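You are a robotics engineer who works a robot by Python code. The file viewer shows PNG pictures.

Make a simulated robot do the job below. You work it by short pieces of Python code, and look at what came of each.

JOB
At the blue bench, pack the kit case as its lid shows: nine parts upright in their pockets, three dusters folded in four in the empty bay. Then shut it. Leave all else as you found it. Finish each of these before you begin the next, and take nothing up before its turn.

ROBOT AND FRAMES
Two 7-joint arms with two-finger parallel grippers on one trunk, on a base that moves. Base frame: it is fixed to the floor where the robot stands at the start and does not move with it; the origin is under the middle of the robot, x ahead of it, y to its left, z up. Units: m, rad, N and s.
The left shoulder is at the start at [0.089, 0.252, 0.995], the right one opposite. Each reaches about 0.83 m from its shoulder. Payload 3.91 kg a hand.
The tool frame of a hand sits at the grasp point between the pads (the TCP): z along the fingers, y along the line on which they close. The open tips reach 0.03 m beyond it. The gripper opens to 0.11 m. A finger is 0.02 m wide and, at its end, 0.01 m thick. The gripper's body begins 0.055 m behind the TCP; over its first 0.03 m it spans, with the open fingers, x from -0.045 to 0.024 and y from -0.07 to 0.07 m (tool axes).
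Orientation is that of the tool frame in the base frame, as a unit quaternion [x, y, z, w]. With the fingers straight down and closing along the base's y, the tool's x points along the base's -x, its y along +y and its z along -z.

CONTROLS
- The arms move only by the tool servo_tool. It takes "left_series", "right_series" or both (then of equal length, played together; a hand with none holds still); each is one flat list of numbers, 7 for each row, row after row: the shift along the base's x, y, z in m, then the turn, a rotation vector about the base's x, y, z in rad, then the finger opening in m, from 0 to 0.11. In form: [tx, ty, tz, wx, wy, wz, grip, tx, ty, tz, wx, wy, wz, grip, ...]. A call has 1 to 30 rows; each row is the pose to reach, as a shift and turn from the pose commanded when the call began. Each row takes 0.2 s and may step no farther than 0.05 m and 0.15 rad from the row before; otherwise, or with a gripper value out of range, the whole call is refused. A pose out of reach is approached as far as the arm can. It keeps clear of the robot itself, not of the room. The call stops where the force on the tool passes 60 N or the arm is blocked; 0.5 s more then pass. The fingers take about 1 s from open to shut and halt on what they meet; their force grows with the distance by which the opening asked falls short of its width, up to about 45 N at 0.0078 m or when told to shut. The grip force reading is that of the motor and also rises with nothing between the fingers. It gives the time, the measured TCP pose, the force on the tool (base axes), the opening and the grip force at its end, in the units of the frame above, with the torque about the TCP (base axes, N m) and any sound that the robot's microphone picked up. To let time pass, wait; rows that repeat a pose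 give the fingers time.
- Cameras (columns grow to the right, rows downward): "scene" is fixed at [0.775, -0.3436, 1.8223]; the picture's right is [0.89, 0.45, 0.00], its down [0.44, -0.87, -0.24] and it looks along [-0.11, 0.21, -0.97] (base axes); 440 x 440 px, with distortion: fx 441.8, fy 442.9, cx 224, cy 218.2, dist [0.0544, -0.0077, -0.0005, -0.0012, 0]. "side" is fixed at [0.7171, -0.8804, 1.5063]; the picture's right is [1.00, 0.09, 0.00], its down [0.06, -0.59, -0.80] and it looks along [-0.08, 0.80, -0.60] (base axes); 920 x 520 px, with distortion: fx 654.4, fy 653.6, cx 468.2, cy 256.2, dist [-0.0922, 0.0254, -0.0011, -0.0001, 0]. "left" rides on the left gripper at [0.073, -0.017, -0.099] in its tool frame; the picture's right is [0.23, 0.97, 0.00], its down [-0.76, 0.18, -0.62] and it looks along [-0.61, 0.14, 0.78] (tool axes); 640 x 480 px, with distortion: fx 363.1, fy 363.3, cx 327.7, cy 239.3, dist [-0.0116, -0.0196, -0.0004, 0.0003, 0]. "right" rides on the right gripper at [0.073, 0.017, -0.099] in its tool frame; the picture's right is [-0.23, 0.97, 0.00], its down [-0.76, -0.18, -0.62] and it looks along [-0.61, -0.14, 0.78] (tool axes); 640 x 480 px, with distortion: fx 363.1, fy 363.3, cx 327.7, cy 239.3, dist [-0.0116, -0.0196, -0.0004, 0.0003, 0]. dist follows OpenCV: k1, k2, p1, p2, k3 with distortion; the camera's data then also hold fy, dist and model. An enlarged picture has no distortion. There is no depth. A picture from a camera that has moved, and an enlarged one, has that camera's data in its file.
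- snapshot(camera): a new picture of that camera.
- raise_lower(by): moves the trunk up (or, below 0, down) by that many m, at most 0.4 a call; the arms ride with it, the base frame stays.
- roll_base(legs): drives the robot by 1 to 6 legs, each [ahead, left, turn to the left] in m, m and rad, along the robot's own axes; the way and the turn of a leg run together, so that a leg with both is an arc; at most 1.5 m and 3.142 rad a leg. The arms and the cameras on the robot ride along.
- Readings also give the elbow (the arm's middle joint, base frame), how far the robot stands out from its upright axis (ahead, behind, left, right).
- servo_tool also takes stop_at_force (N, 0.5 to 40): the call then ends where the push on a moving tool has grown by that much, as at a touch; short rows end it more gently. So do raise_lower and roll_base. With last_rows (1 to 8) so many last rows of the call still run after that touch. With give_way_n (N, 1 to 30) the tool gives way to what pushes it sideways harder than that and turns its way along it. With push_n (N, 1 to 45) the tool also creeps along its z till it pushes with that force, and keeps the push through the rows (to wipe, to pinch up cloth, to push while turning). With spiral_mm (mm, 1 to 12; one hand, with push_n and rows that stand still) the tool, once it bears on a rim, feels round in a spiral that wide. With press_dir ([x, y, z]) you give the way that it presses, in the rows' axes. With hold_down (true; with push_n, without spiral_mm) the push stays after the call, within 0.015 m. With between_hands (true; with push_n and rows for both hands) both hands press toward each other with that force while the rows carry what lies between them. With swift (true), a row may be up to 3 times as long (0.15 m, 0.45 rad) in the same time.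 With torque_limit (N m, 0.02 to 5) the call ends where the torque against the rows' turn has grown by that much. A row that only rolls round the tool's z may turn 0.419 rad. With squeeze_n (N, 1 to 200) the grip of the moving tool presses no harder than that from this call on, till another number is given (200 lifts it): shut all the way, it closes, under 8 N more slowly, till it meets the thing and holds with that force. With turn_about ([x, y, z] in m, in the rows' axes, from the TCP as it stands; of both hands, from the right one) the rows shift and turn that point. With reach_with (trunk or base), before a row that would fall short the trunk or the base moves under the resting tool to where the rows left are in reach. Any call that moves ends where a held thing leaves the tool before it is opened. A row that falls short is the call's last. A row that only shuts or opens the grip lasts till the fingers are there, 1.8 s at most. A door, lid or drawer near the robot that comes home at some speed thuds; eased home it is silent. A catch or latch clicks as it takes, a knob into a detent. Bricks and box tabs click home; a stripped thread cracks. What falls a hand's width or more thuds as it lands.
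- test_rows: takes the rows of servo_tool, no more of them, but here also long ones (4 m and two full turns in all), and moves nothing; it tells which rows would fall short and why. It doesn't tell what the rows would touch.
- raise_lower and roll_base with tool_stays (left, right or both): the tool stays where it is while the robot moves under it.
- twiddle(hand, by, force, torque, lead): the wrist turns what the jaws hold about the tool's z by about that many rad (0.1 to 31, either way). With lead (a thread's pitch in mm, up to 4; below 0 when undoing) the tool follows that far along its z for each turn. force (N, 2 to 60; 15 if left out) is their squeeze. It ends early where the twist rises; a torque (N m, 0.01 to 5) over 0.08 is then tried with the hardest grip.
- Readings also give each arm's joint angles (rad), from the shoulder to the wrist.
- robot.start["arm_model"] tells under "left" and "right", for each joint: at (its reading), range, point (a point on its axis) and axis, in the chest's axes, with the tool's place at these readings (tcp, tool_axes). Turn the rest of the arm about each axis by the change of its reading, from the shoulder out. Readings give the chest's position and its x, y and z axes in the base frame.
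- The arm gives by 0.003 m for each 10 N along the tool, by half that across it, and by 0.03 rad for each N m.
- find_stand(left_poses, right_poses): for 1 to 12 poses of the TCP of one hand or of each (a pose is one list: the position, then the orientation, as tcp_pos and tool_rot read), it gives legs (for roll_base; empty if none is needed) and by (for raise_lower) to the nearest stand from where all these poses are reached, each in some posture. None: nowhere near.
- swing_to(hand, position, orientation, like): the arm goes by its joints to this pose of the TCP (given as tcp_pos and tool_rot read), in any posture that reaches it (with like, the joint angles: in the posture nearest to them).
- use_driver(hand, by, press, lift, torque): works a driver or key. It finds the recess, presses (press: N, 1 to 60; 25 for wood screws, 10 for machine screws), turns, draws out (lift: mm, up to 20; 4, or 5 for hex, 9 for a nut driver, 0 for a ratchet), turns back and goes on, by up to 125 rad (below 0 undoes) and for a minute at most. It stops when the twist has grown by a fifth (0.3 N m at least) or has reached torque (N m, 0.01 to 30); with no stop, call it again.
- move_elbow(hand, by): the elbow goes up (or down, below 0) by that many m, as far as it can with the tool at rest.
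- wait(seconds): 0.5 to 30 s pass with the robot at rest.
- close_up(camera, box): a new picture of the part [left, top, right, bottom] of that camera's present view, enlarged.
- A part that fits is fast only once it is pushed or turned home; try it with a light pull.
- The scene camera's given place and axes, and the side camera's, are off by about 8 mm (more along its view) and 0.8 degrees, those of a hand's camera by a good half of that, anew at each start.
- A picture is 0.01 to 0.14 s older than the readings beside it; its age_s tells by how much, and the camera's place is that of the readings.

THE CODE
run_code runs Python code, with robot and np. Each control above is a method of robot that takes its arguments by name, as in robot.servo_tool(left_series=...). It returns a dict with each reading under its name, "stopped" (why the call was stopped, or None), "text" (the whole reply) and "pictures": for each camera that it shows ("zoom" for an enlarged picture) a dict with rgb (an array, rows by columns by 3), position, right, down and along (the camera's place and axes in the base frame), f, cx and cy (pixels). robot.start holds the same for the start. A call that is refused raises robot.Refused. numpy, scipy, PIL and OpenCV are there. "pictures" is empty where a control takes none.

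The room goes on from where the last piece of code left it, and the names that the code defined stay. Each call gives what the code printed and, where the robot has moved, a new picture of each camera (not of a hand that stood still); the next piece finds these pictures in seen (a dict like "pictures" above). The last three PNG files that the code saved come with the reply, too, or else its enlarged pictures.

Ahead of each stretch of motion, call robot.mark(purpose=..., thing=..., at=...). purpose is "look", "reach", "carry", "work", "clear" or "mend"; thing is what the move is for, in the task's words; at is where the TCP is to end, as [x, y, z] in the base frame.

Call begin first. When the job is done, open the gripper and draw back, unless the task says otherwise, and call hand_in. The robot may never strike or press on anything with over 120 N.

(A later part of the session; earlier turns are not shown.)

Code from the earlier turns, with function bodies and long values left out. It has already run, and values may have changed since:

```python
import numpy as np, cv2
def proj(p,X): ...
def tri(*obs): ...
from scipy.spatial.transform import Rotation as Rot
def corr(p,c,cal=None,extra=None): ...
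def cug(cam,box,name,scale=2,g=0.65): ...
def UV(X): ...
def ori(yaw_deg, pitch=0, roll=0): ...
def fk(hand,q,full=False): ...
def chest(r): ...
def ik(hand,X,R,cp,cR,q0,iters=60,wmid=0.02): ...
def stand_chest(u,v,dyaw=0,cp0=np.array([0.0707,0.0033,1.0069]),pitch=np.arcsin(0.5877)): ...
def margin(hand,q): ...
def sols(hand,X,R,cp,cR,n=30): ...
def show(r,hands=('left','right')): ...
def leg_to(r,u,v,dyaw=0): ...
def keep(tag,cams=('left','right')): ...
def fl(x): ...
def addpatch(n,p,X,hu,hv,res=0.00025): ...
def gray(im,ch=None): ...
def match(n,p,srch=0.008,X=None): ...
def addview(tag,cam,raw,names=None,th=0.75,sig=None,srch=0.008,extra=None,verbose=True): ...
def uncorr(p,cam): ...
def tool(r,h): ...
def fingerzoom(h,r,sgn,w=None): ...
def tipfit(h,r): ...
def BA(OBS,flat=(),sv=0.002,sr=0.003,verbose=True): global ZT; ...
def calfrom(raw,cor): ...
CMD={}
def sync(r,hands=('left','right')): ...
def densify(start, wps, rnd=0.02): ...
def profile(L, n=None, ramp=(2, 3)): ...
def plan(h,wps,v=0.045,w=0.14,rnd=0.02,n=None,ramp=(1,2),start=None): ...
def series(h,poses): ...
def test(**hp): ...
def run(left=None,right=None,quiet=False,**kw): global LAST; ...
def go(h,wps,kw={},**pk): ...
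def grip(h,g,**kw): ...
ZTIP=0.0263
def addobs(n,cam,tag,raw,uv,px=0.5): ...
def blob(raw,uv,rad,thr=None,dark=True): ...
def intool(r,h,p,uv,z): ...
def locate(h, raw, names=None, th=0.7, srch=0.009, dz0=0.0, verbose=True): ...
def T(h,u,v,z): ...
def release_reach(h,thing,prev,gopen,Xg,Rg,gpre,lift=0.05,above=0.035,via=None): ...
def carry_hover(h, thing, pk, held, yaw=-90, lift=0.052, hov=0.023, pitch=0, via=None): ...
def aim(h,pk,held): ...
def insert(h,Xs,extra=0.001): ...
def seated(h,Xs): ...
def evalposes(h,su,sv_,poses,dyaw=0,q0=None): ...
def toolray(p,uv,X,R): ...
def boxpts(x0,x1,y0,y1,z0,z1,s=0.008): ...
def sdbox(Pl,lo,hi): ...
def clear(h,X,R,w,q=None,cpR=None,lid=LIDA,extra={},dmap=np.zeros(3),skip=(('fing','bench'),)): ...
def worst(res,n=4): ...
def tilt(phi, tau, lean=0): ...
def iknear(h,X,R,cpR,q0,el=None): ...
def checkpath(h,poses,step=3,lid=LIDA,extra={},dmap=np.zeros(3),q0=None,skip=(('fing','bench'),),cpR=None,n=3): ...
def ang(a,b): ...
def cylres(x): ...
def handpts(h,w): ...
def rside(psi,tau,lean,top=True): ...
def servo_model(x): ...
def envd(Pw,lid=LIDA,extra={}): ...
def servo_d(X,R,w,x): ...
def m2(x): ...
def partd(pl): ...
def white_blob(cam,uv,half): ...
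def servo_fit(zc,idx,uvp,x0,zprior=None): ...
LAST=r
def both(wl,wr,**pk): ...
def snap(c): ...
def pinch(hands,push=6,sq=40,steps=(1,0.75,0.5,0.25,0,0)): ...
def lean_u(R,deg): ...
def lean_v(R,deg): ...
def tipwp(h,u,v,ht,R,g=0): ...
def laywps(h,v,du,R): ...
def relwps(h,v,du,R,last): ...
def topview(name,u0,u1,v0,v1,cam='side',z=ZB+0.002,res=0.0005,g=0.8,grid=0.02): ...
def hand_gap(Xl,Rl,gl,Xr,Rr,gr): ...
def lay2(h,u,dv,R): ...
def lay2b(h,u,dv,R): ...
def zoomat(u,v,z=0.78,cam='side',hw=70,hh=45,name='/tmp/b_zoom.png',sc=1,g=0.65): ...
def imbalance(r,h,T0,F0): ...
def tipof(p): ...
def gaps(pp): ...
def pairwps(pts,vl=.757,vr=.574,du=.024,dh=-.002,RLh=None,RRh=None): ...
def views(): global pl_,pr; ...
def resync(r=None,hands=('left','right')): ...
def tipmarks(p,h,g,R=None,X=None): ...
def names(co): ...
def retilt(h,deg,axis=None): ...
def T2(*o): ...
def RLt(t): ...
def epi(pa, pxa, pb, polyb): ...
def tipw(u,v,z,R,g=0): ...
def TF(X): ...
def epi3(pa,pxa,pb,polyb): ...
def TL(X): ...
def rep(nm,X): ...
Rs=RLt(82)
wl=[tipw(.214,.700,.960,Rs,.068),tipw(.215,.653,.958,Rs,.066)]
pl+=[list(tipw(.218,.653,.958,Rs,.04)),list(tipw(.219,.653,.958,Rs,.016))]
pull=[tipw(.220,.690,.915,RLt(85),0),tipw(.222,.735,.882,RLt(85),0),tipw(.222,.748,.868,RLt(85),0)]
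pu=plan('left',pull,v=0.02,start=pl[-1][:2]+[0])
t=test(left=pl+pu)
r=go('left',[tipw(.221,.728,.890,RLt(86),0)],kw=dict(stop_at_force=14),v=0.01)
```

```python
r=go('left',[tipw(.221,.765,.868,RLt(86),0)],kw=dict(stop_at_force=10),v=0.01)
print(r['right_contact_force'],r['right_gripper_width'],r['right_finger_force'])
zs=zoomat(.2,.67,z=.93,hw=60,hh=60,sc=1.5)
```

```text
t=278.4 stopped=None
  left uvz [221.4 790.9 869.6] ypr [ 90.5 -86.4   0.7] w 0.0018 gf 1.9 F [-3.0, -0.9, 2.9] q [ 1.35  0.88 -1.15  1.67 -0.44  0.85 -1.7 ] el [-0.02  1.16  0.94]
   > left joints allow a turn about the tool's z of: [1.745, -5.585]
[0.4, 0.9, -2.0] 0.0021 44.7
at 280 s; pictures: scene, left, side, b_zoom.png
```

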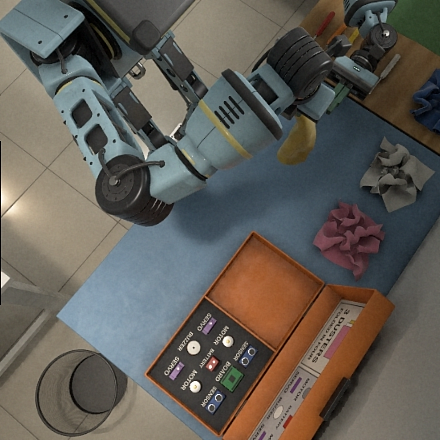

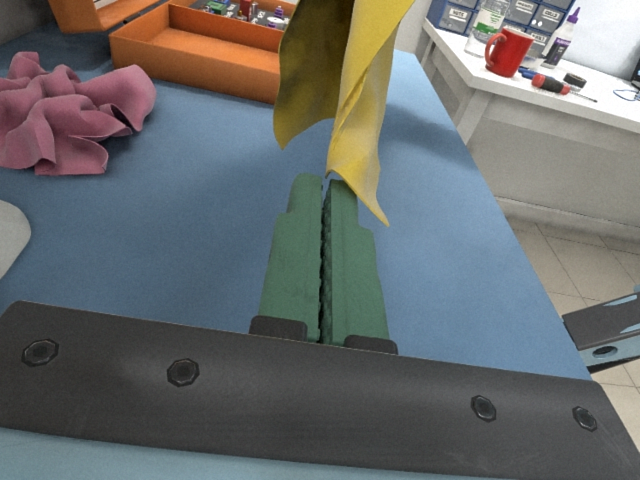

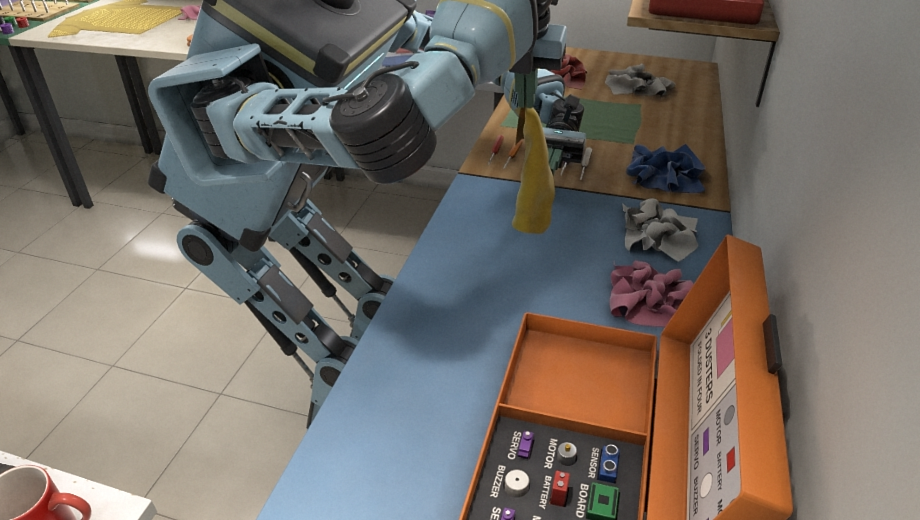

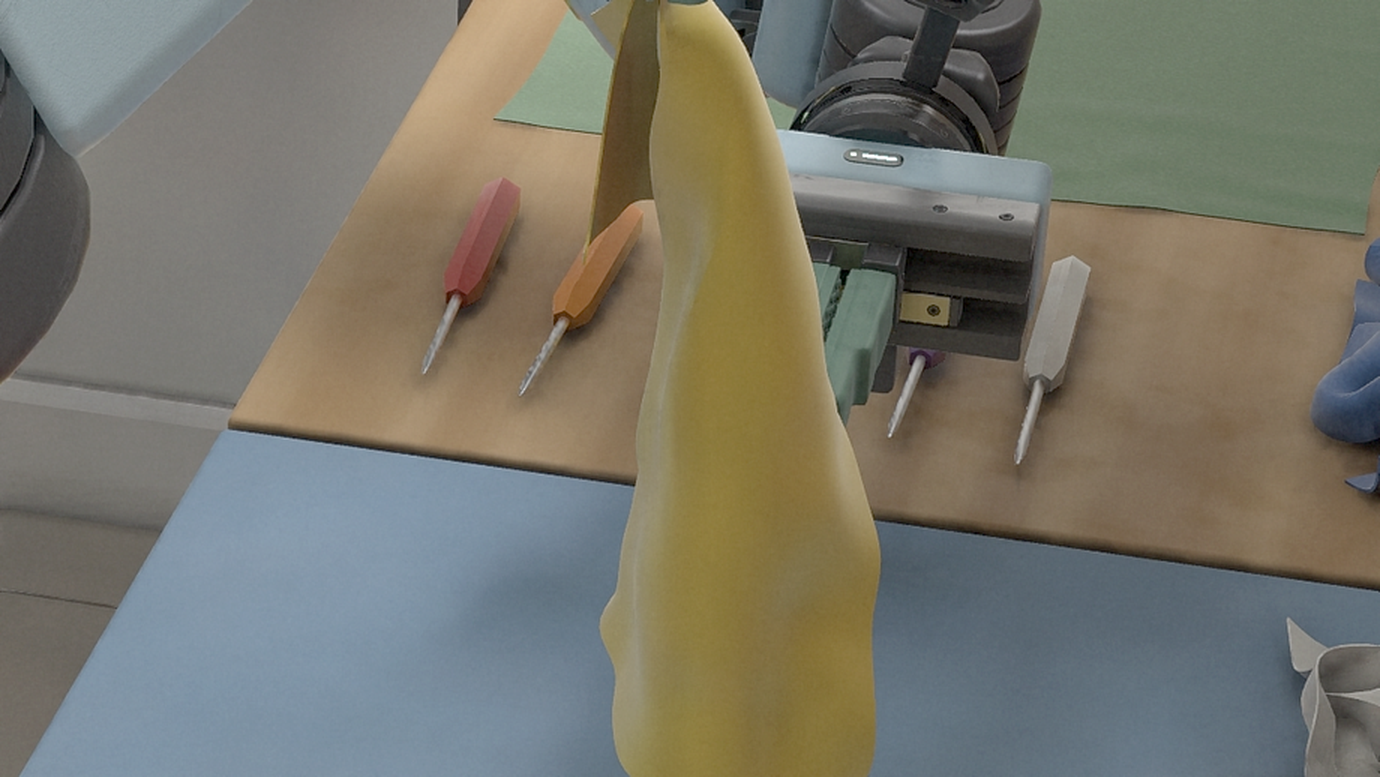

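```python
X,R,_=CMD['left']; st=[X,R,.02]
wl=[tipw(.215,.775,.92,RLt(78),.05),tipw(.188,.725,1.02,RLt(55),.08)]
pl=[st]+plan('left',wl,start=st,v=0.035,w=0.12); t=test(left=pl); print(t); checkpath('left',pl,3); assert 'every row' in t
robot.mark(purpose='reach',thing='yellow duster',at=fl(pl[-1][0]))
r=run(left=pl,squeeze_n=40); resync()
zr=corr(cug('right',[150,0,460,260],'/tmp/r_zoom.png',1.5,0.8),'right')
zl=corr(cug('left',[170,0,570,300],'/tmp/l_zoom.png',1.5,0.9),'left')
zs=zoomat(.2,.65,z=.93,hw=80,hh=85,sc=1.3)
```

```text
every row is in reach
0 [221. 791. 870.] e0.000 m0.83 el [-0.02  1.16  0.94] [('body-bench', 60), ('wrist-bench', 66), ('fore-bench', 67)]
3 [209. 789. 949.] e0.000 m0.61 el [-0.01  1.19  1.02] [('cam-shelf', 87), ('wrist-shelf', 110), ('body-shelf', 120)]
6 [ 191.  752. 1024.] e0.000 m0.49 el [0.02 1.17 1.1 ] [('wrist-shelf', 84), ('body-shelf', 90), ('fore-shelf', 108)]
7 [ 188.  747. 1035.] e0.000 m0.49 el [0.03 1.16 1.11] [('wrist-shelf', 87), ('body-shelf', 91), ('fore-shelf', 109)]
t=283.8 stopped=None
  left uvz [ 187.5  746.1 1035.6] ypr [ 89.8 -54.7  -0.2] w 0.0801 gf 0.0 F [-2.5, 0.0, 1.4] q [ 2.16  0.9  -1.47  2.02 -0.98  0.84 -0.61] el [0.03 1.16 1.1 ]
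   > left joints allow a turn about the tool's z of: [2.443, -4.538]
at 286 s; pictures: scene, left, side, r_zoom.png, l_zoom.png, b_zoom.png
```

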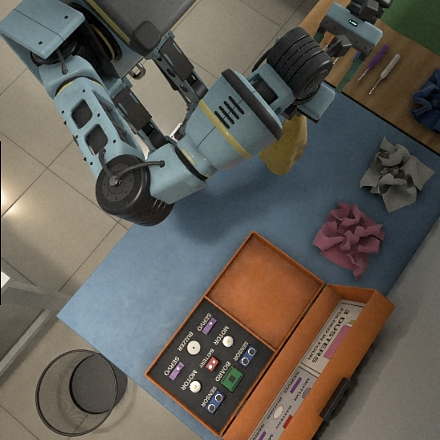

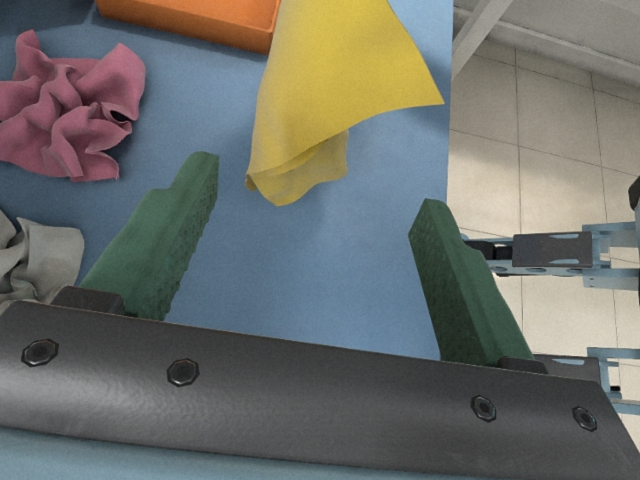

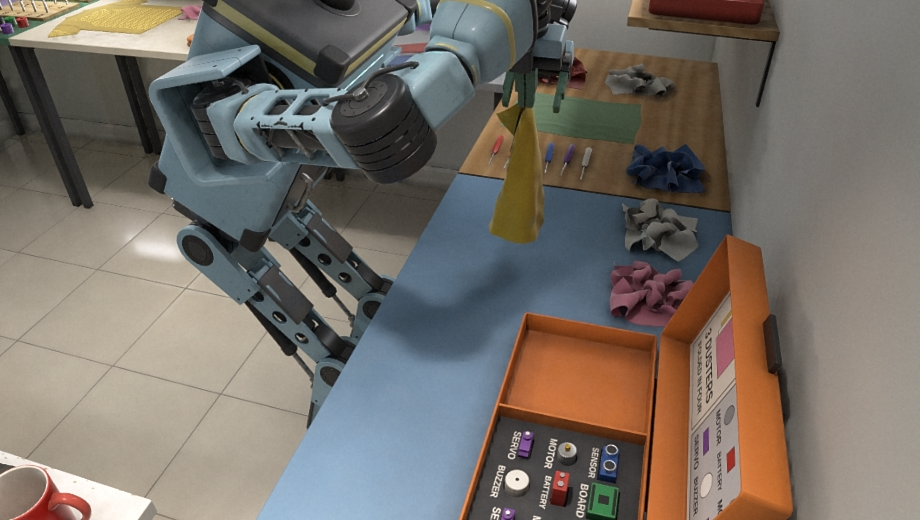

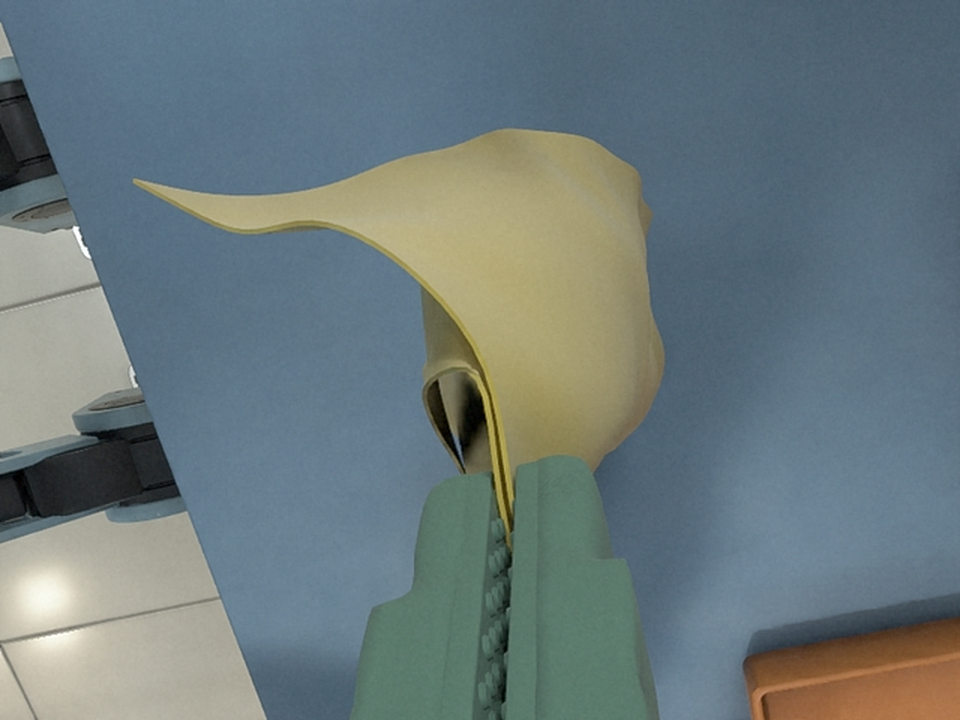

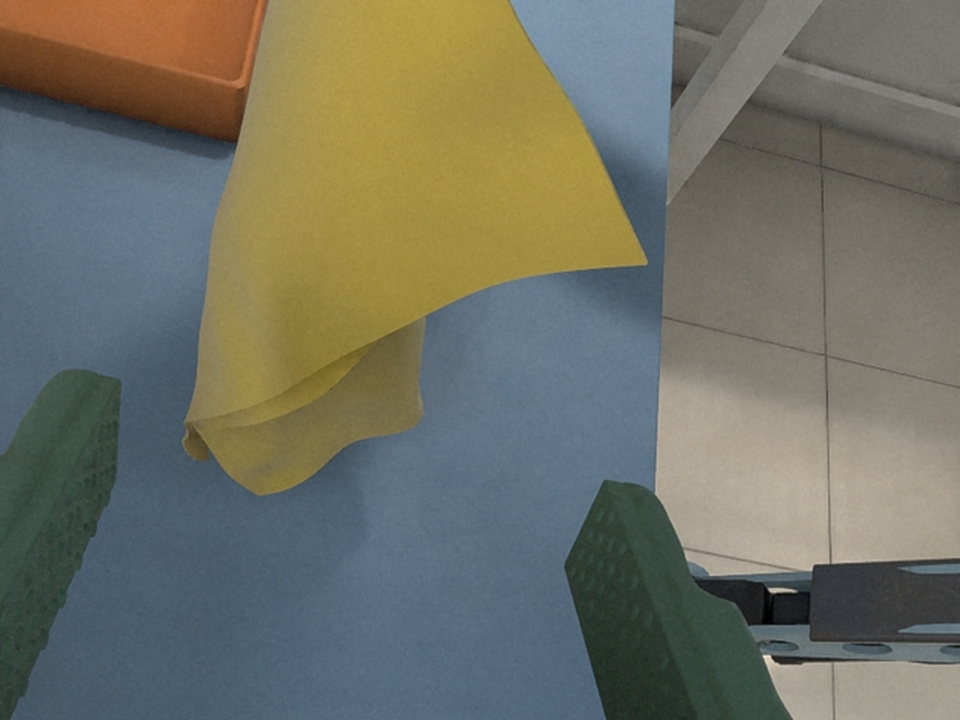

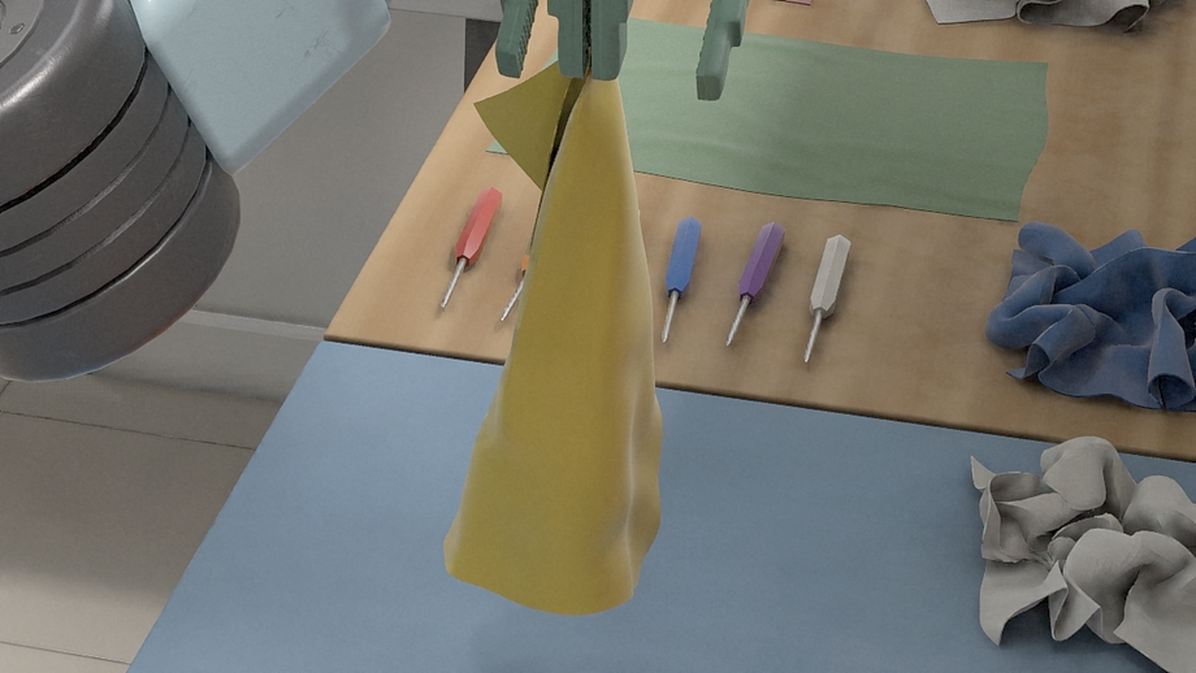

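```python
wl=[tipw(.193,.705,1.075,RLt(56),.05),tipw(.197,.676,1.096,RLt(57),.03)]
pl=plan('left',wl,v=0.03,w=0.12); t=test(left=pl); print(t); checkpath('left',pl,2); assert 'every row' in t
print([int(1000*hand_gap(*a,*CMD['right'])[0]) for a in pl], hand_gap(*tipw(.198,.643,1.075,RLt(57),.03),*CMD['right']))
```

```text
every row is in reach
0 [ 189.  741. 1050.] e0.000 m0.51 el [0.03 1.16 1.11] [('wrist-shelf', 86), ('body-shelf', 88), ('fore-shelf', 107)]
2 [ 194.  720. 1093.] e0.000 m0.57 el [0.05 1.14 1.13] [('wrist-shelf', 81), ('body-shelf', 91), ('fore-shelf', 100)]
4 [ 197.  698. 1110.] e0.000 m0.61 el [0.06 1.12 1.14] [('wrist-shelf', 82), ('fore-shelf', 95), ('body-shelf', 100)]
[101, 86, 71, 55, 47] (np.float64(0.016483496002111797), np.float64(0.2862391496012751))
at 286 s; pictures: scene, side
```

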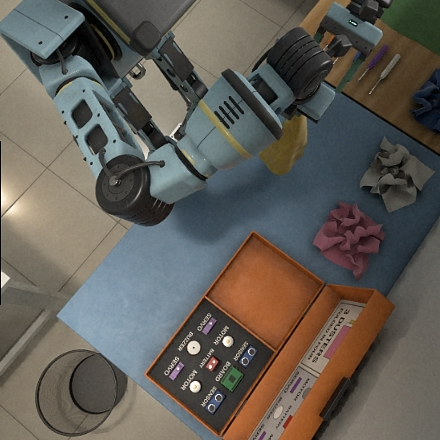

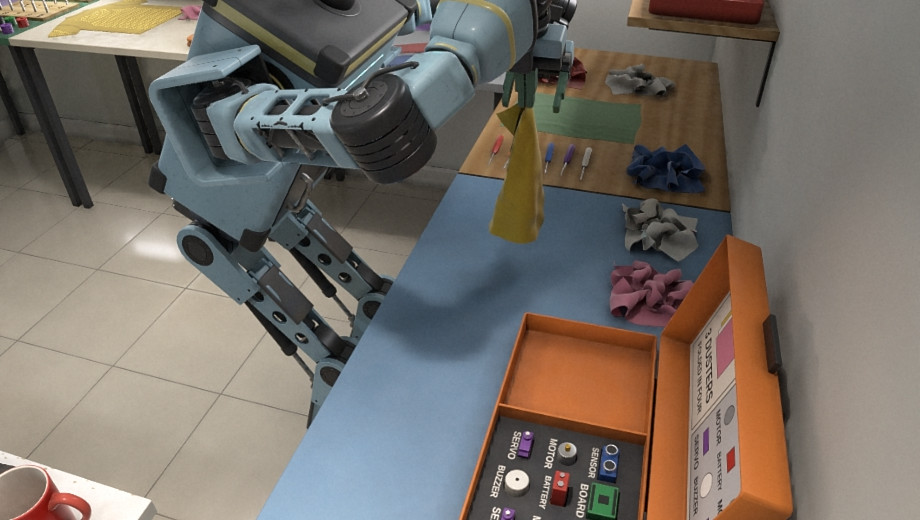

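```python
robot.mark(purpose='reach',thing='yellow duster',at=fl(pl[-1][0]))
r=run(left=pl); resync()
zr=corr(cug('right',[180,30,400,200],'/tmp/r_zoom.png',1.6,0.8),'right')
zl=corr(cug('left',[230,0,530,225],'/tmp/l_zoom.png',1.6,0.9),'left')
zs=zoomat(.19,.63,z=1.05,hw=28,hh=28,sc=1.5)
```

```text
t=287.6 stopped=None
  left uvz [ 197.   698.2 1110.2] ypr [ 89.8 -57.3   0.1] w 0.0297 gf 0.2 F [-2.5, 0.1, 1.6] q [ 2.28  0.74 -1.42  1.9  -0.93  0.87 -0.5 ] el [0.06 1.13 1.14]
   > left joints allow a turn about the tool's z of: [2.618, -4.189]
at 288 s; pictures: scene, left, side, r_zoom.png, l_zoom.png, b_zoom.png
```

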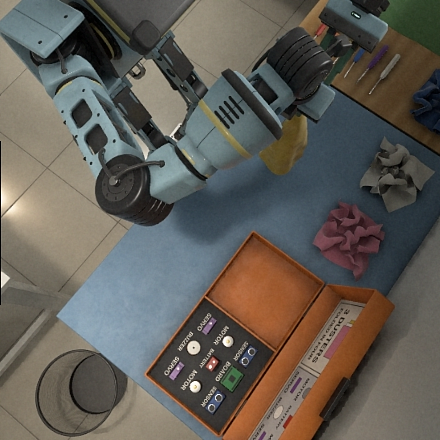

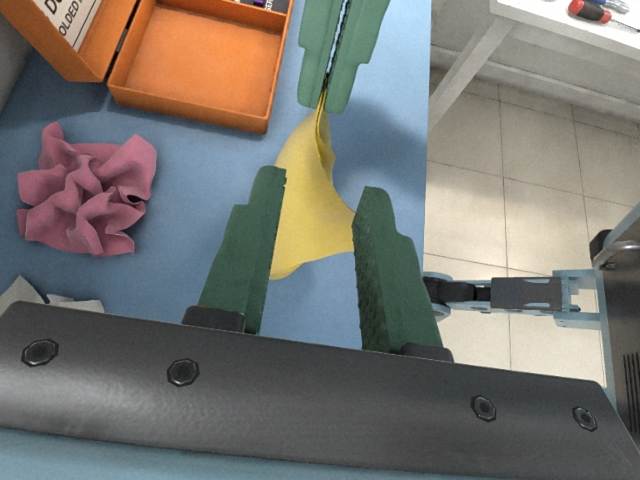

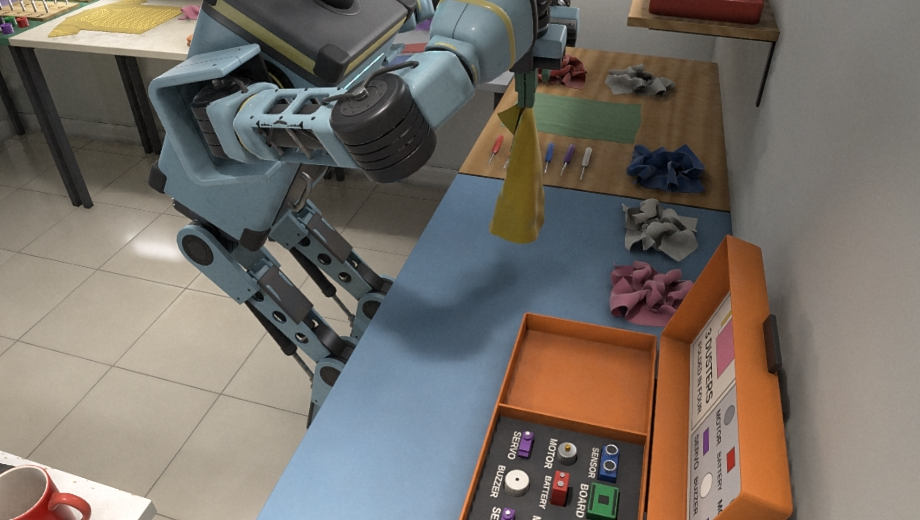

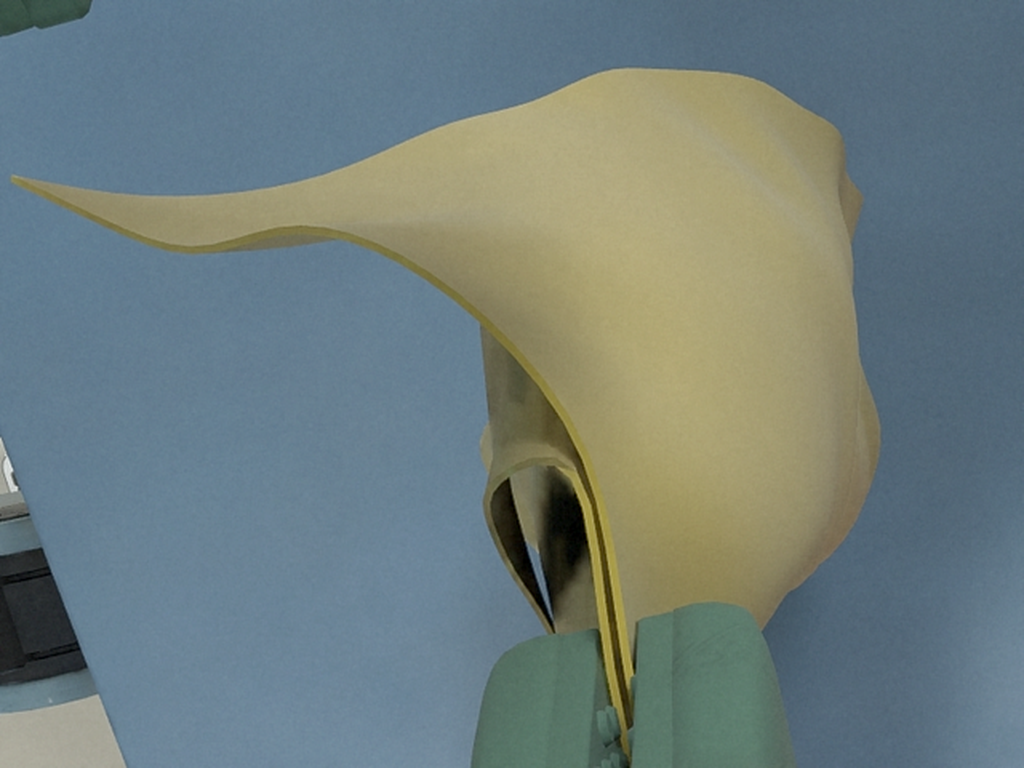

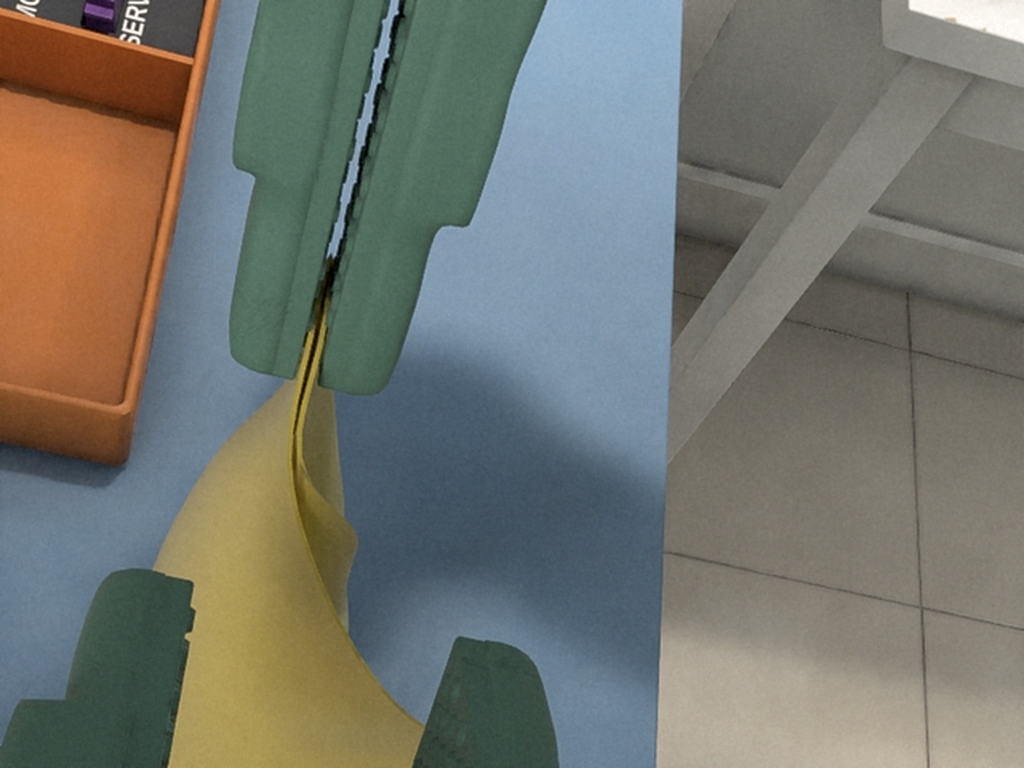

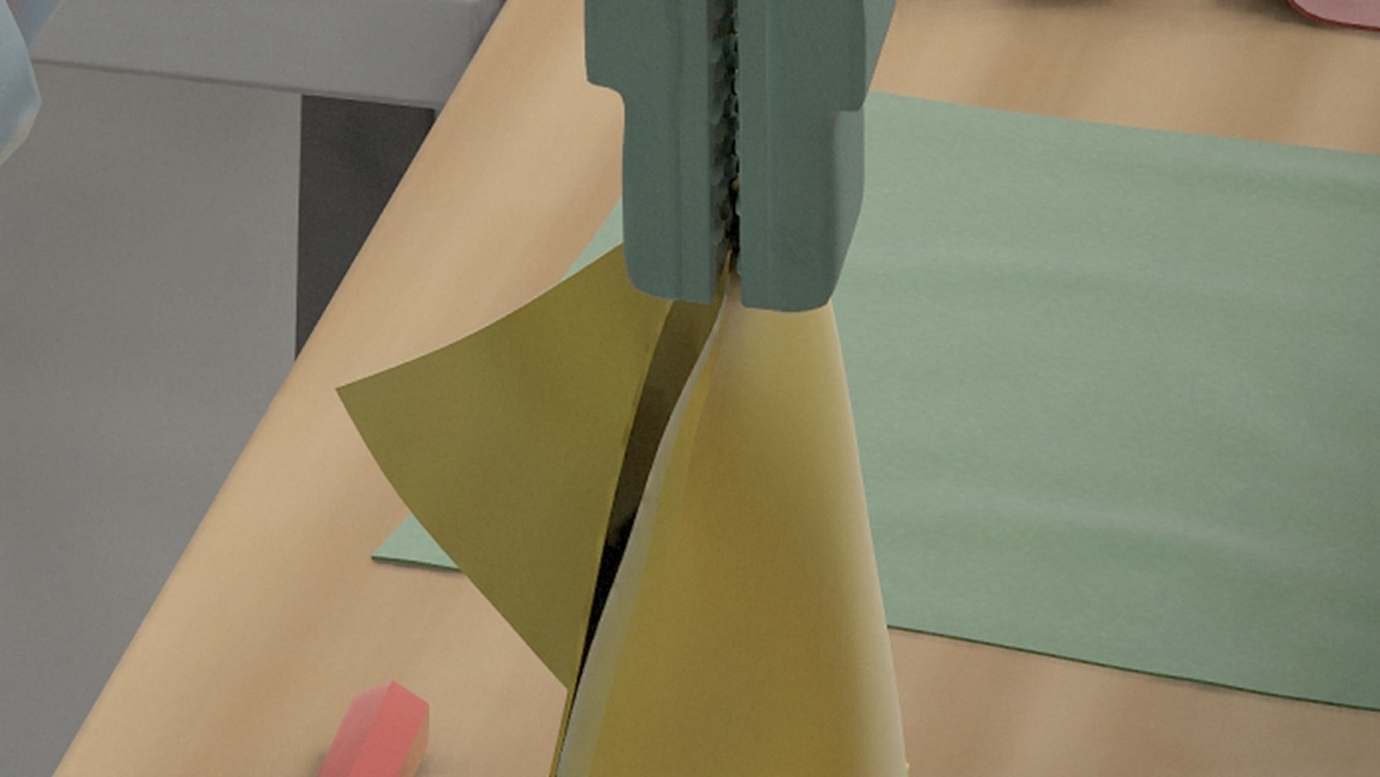

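```python
f=1/1.6; Xr,Rr=tool(LAST,'right'); Xl,Rl=tool(LAST,'left')
fc_=Xr+Rr.apply([.01,0,ZTIP]); print('told tip corner in left cam',proj(zl,[fc_])*1.6,'in right cam',proj(zr,[fc_])*1.6)
Xc,e=tri((zr,(617*f,625*f)),(zl,(308*f,381*f))); print('seen',TF(Xc),e)
a_l=np.array([(312,330),(298,400),(292,450),(298,520),(325,595),(365,670),(420,725)])*f
b_l=np.array([(320,335),(306,400),(300,450),(305,480),(335,510),(356,540)])*f
for px in[(625,680),(612,580),(598,490),(570,420),(520,355),(460,300)]:
    X=epi3(zr,(px[0]*f,px[1]*f),zl,a_l); print('a',TF(X),np.round(UV(X)*1000))
for px in[(612,680),(598,580),(585,495),(570,468),(540,461),(500,475)]:
    X=epi3(zr,(px[0]*f,px[1]*f),zl,b_l); print('b',TF(X),np.round(UV(X)*1000))
X=tri((zr,(13*f,178*f)),(zs,(336/1.5,388/1.5)))[0]; print('a corner',TF(X),np.round(UV(X)*1000))
```

```text
told tip corner in left cam [[322.6096 370.5081]] in right cam [[617.4141 611.3497]]
seen [ 6.8  0.2 30.6] [0.0013, 0.0013]
a [-58.7 -21.3 140.4] [179. 585. 957.]
a [-16.4 -10.2  89. ] [ 190.  613. 1017.]
a [28.3  4.2  7.9] [ 204.  635. 1107.]
a [17.8 -3.6 52. ] [ 196.  636. 1062.]
a [24.2 -6.8 53.9] [ 193.  643. 1062.]
a [ 29.3 -11.4  57.2] [ 188.  649. 1060.]
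b [-28.3 -13.1  85.2] [ 187.  600. 1018.]
b [-2.7 -6.8 60.3] [ 193.  618. 1049.]
b [27.9  3.1  8.6] [ 203.  634. 1106.]
b [17.  -3.2 42.1] [ 197.  633. 1071.]
b [17.6 -6.  43.9] [ 194.  634. 1070.]
b [ 13.9 -11.6  52.5] [ 188.  632. 1060.]
a corner [ 42.9 -63.3  96.1] [ 137.  672. 1026.]
at 288 s; pictures: none, as the robot has not moved
```

```python
for nm,a,b in(('entry',(625,745),(322,312)),('turn',(580,478),(303,478)),('turn2',(560,462),(318,497)),('curl',(492,485),(356,540))):
    X,e=tri((zr,(a[0]*f,a[1]*f)),(zl,(b[0]*f,b[1]*f))); print(nm,TF(X),np.round(UV(X)*1000),e,'left tool',TL(X))
print('right tip corner in left tool', TL(fc_))
```

```text
entry [-1.6 -0.6 24.5] [ 199.  610. 1083.] [0.0018, 0.0018] left tool [25.  -2.8 88.6]
turn [16.9 -1.3 39.9] [ 199.  632. 1073.] [0.0009, 0.0009] left tool [ 4.8 -1.9 75.5]
turn2 [17.8 -3.6 42.2] [ 196.  634. 1071.] [0.0003, 0.0003] left tool [ 2.3  0.3 75.4]
curl [ 12.8 -12.4  53.4] [ 188.  632. 1059.] [0.0008, 0.0008] left tool [-6.9  9.  83.6]
right tip corner in left tool [19.8 -3.3 78. ]
at 288 s; pictures: none, as the robot has not moved
```

```python
tipR=tipof(CMD['right']); tr_=UV(tipR); RR0=CMD['right'][1]
def rz(d): return Rot.from_euler('z',np.radians(d))
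for ang,tl in((-130,15),(-130,7),(-115,10)):
    Rend=rz(ang)*lean_v(ori(-90),tl)
    wr=[tipw(.215,.61,1.07,rz(ang/2)*lean_v(ori(-90),(15+tl)/2)),tipw(.23,.605,1.06,Rend)]
    pr_=plan('right',wr); print(ang,tl,test(right=pr_)); checkpath('right',pr_,8)
Rl2=rz(45)*RLt(65)
wl=[tipw(.18,.76,1.07,rz(20)*RLt(60),.04),tipw(.135,.705,.985,Rl2,.05)]
pl=plan('left',wl); print(test(left=pl)); checkpath('left',pl,3)
```

```text
-130 15 every row is in reach
0 [ 200.  605. 1107.] e0.000 m0.33 el [0.1  0.29 1.17] [('cam-shelf', 232), ('body-shelf', 280), ('fing-shelf', 284)]
8 [ 209.  607. 1095.] e0.000 m0.38 el [0.09 0.3  1.21] [('body-shelf', 255), ('cam-shelf', 258), ('fing-shelf', 280)]
16 [ 224.  609. 1086.] e0.000 m0.26 el [0.09 0.35 1.23] [('body-shelf', 220), ('wrist-shelf', 240), ('fing-shelf', 269)]
17 [ 225.  609. 1085.] e0.000 m0.25 el [0.09 0.35 1.24] [('body-shelf', 217), ('wrist-shelf', 237), ('fing-shelf', 268)]
-130 7 every row is in reach
0 [ 201.  606. 1107.] e0.000 m0.33 el [0.1  0.29 1.17] [('cam-shelf', 231), ('body-shelf', 280), ('fing-shelf', 284)]
8 [ 211.  608. 1096.] e0.000 m0.35 el [0.09 0.31 1.21] [('body-shelf', 248), ('cam-shelf', 252), ('fing-shelf', 279)]
16 [ 227.  607. 1087.] e0.000 m0.29 el [0.09 0.34 1.23] [('body-shelf', 223), ('wrist-shelf', 247), ('fing-shelf', 272)]
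17 [ 228.  607. 1086.] e0.000 m0.28 el [0.09 0.34 1.23] [('body-shelf', 221), ('wrist-shelf', 245), ('fing-shelf', 271)]
-115 10 every row is in reach
0 [ 201.  605. 1106.] e0.000 m0.33 el [0.1  0.29 1.17] [('cam-shelf', 231), ('body-shelf', 280), ('fing-shelf', 284)]
8 [ 213.  607. 1094.] e0.000 m0.36 el [0.09 0.3  1.21] [('body-shelf', 250), ('cam-shelf', 254), ('fing-shelf', 279)]
15 [ 226.  607. 1086.] e0.000 m0.29 el [0.09 0.33 1.23] [('body-shelf', 230), ('wrist-shelf', 251), ('fing-shelf', 275)]
left hand would fall short: row 5, 6, 7 (row 5: joint 4 at its end (1 is at the shoulder); short by 0.013 m and 0.052 rad; the last pose is in reach with the trunk moved by 0.1 m; with reach_with the robot looks for a place from which the rows are in reach)
0 [ 191.  719. 1103.] e0.000 m0.51 el [0.04 1.15 1.14] [('body-shelf', 98), ('wrist-shelf', 99), ('fore-shelf', 115)]
3 [ 155.  762. 1055.] e0.000 m0.09 el [-0.02  1.2   1.14] [('body-shelf', 151), ('cam-shelf', 169), ('fing-shelf', 173)]
6 [118. 722. 996.] e0.071 m0.00 el [0.04 1.15 1.09] [('body-bench', 211), ('fore-shelf', 224), ('elbow-shelf', 225)]
at 288 s; pictures: scene, side
```

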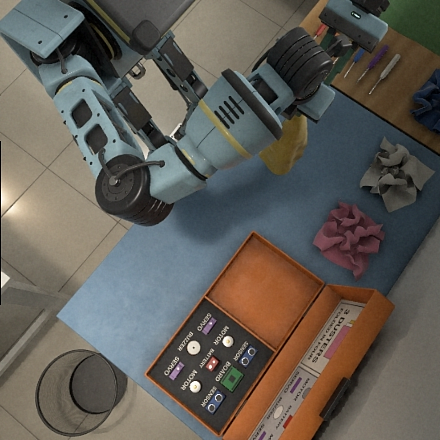

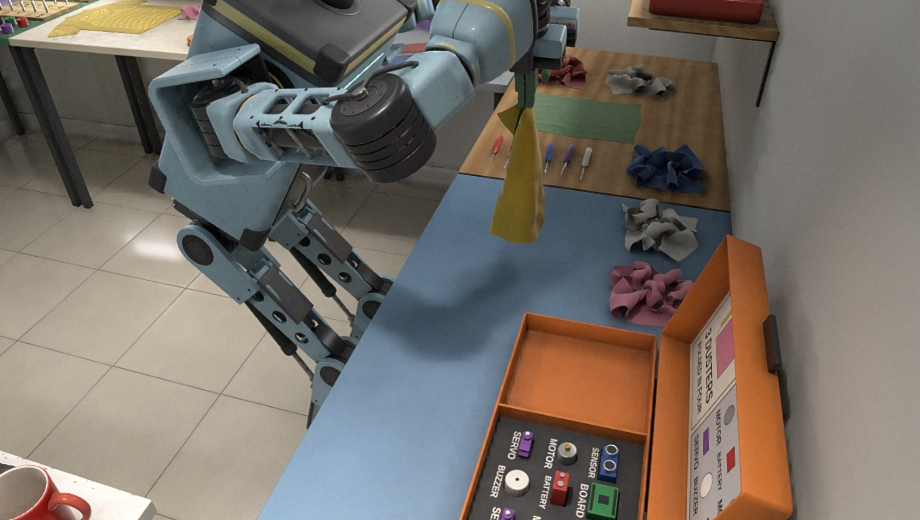

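```python
ang=-145; Rend=rz(ang)*lean_v(ori(-90),12)
wr=[tipw(.23,.605,1.07,rz(ang/2)*lean_v(ori(-90),14)),tipw(.265,.60,1.06,Rend)]
Rl2=rz(18)*RLt(70)
wl=[tipw(.195,.745,1.085,rz(8)*RLt(60),.04),tipw(.215,.735,.985,Rl2,.05)]
pp=both(wl,wr,v=0.035,w=0.14)
pp['left']=plan('left',wl,n=10); pp['left']+= [pp['left'][-1]]*(len(pp['right'])-10)
t=test(**pp); print(t,gaps(pp)); checkpath('left',pp['left'],4); checkpath('right',pp['right'],5); assert 'every row' in t
assert min(g for g,_ in gaps(pp))>30
robot.mark(purpose='mend',thing='yellow duster',at=fl(pp['left'][-1][0]))
r=run(**pp); resync()
zr=corr(cug('right',[160,0,480,260],'/tmp/r_zoom.png',1.5,0.8),'right')
zl=corr(cug('left',[160,0,520,270],'/tmp/l_zoom.png',1.5,0.9),'left')
zs=zoomat(.26,.61,z=.95,hw=75,hh=85,sc=1.4)
```

```text
every row is in reach [(63, 77), (81, 96), (100, 115), (114, 131), (116, 134), (117, 136), (121, 140), (128, 146), (134, 152), (136, 156), (136, 156), (136, 157), (137, 157), (138, 158), (139, 159), (140, 159), (142, 160), (142, 161), (143, 162), (143, 162)]
0 [ 196.  711. 1108.] e0.000 m0.58 el [0.05 1.14 1.14] [('wrist-shelf', 84), ('body-shelf', 95), ('fore-shelf', 100)]
4 [ 196.  765. 1073.] e0.000 m0.41 el [0.   1.19 1.11] [('body-shelf', 89), ('wrist-shelf', 110), ('cam-shelf', 115)]
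8 [ 206.  759. 1002.] e0.000 m0.35 el [-0.01  1.19  1.08] [('body-shelf', 104), ('cam-shelf', 111), ('wrist-shelf', 128)]
12 [207. 759. 994.] e0.000 m0.34 el [-0.01  1.19  1.08] [('body-shelf', 109), ('cam-shelf', 110), ('wrist-shelf', 132)]
16 [207. 759. 994.] e0.000 m0.34 el [-0.01  1.19  1.08] [('body-shelf', 109), ('cam-shelf', 110), ('wrist-shelf', 132)]
19 [207. 759. 994.] e0.000 m0.34 el [-0.01  1.19  1.08] [('body-shelf', 109), ('cam-shelf', 110), ('wrist-shelf', 132)]
0 [ 201.  605. 1107.] e0.000 m0.33 el [0.1  0.29 1.17] [('cam-shelf', 232), ('body-shelf', 280), ('fing-shelf', 284)]
5 [ 214.  604. 1100.] e0.000 m0.39 el [0.09 0.29 1.19] [('cam-shelf', 238), ('body-shelf', 273), ('fing-shelf', 281)]
10 [ 229.  603. 1094.] e0.000 m0.35 el [0.09 0.31 1.21] [('body-shelf', 238), ('cam-shelf', 274), ('fing-shelf', 277)]
15 [ 249.  604. 1089.] e0.000 m0.27 el [0.1  0.34 1.23] [('body-shelf', 219), ('wrist-shelf', 242), ('fing-shelf', 268)]
19 [ 262.  604. 1086.] e0.000 m0.22 el [0.1  0.36 1.23] [('body-shelf', 206), ('wrist-shelf', 220), ('fing-shelf', 258)]
t=291.8 stopped=None
  left uvz [207.1 758.7 993.7] ypr [108.7 -70.1   0.5] w 0.0508 gf 0.0 F [-2.3, -0.3, 1.7] q [ 2.05  1.04 -1.61  2.17 -1.27  0.31 -0.4 ] el [-0.01  1.19  1.08]
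  right uvz [ 261.5  604.  1085.9] ypr [125.1 -11.9  -0.1] w 0.0018 gf 45.0 F [-0.3, -0.2, -0.6] q [ 2.55  0.25 -1.65  1.43 -1.32  1.78  2.11] el [0.1  0.36 1.23]
   > left joints allow a turn about the tool's z of: [2.618, -5.76] | right joints allow a turn about the tool's z of: [0.873, -5.061]
at 292 s; pictures: scene, right, left, side, r_zoom.png, l_zoom.png, b_zoom.png
```

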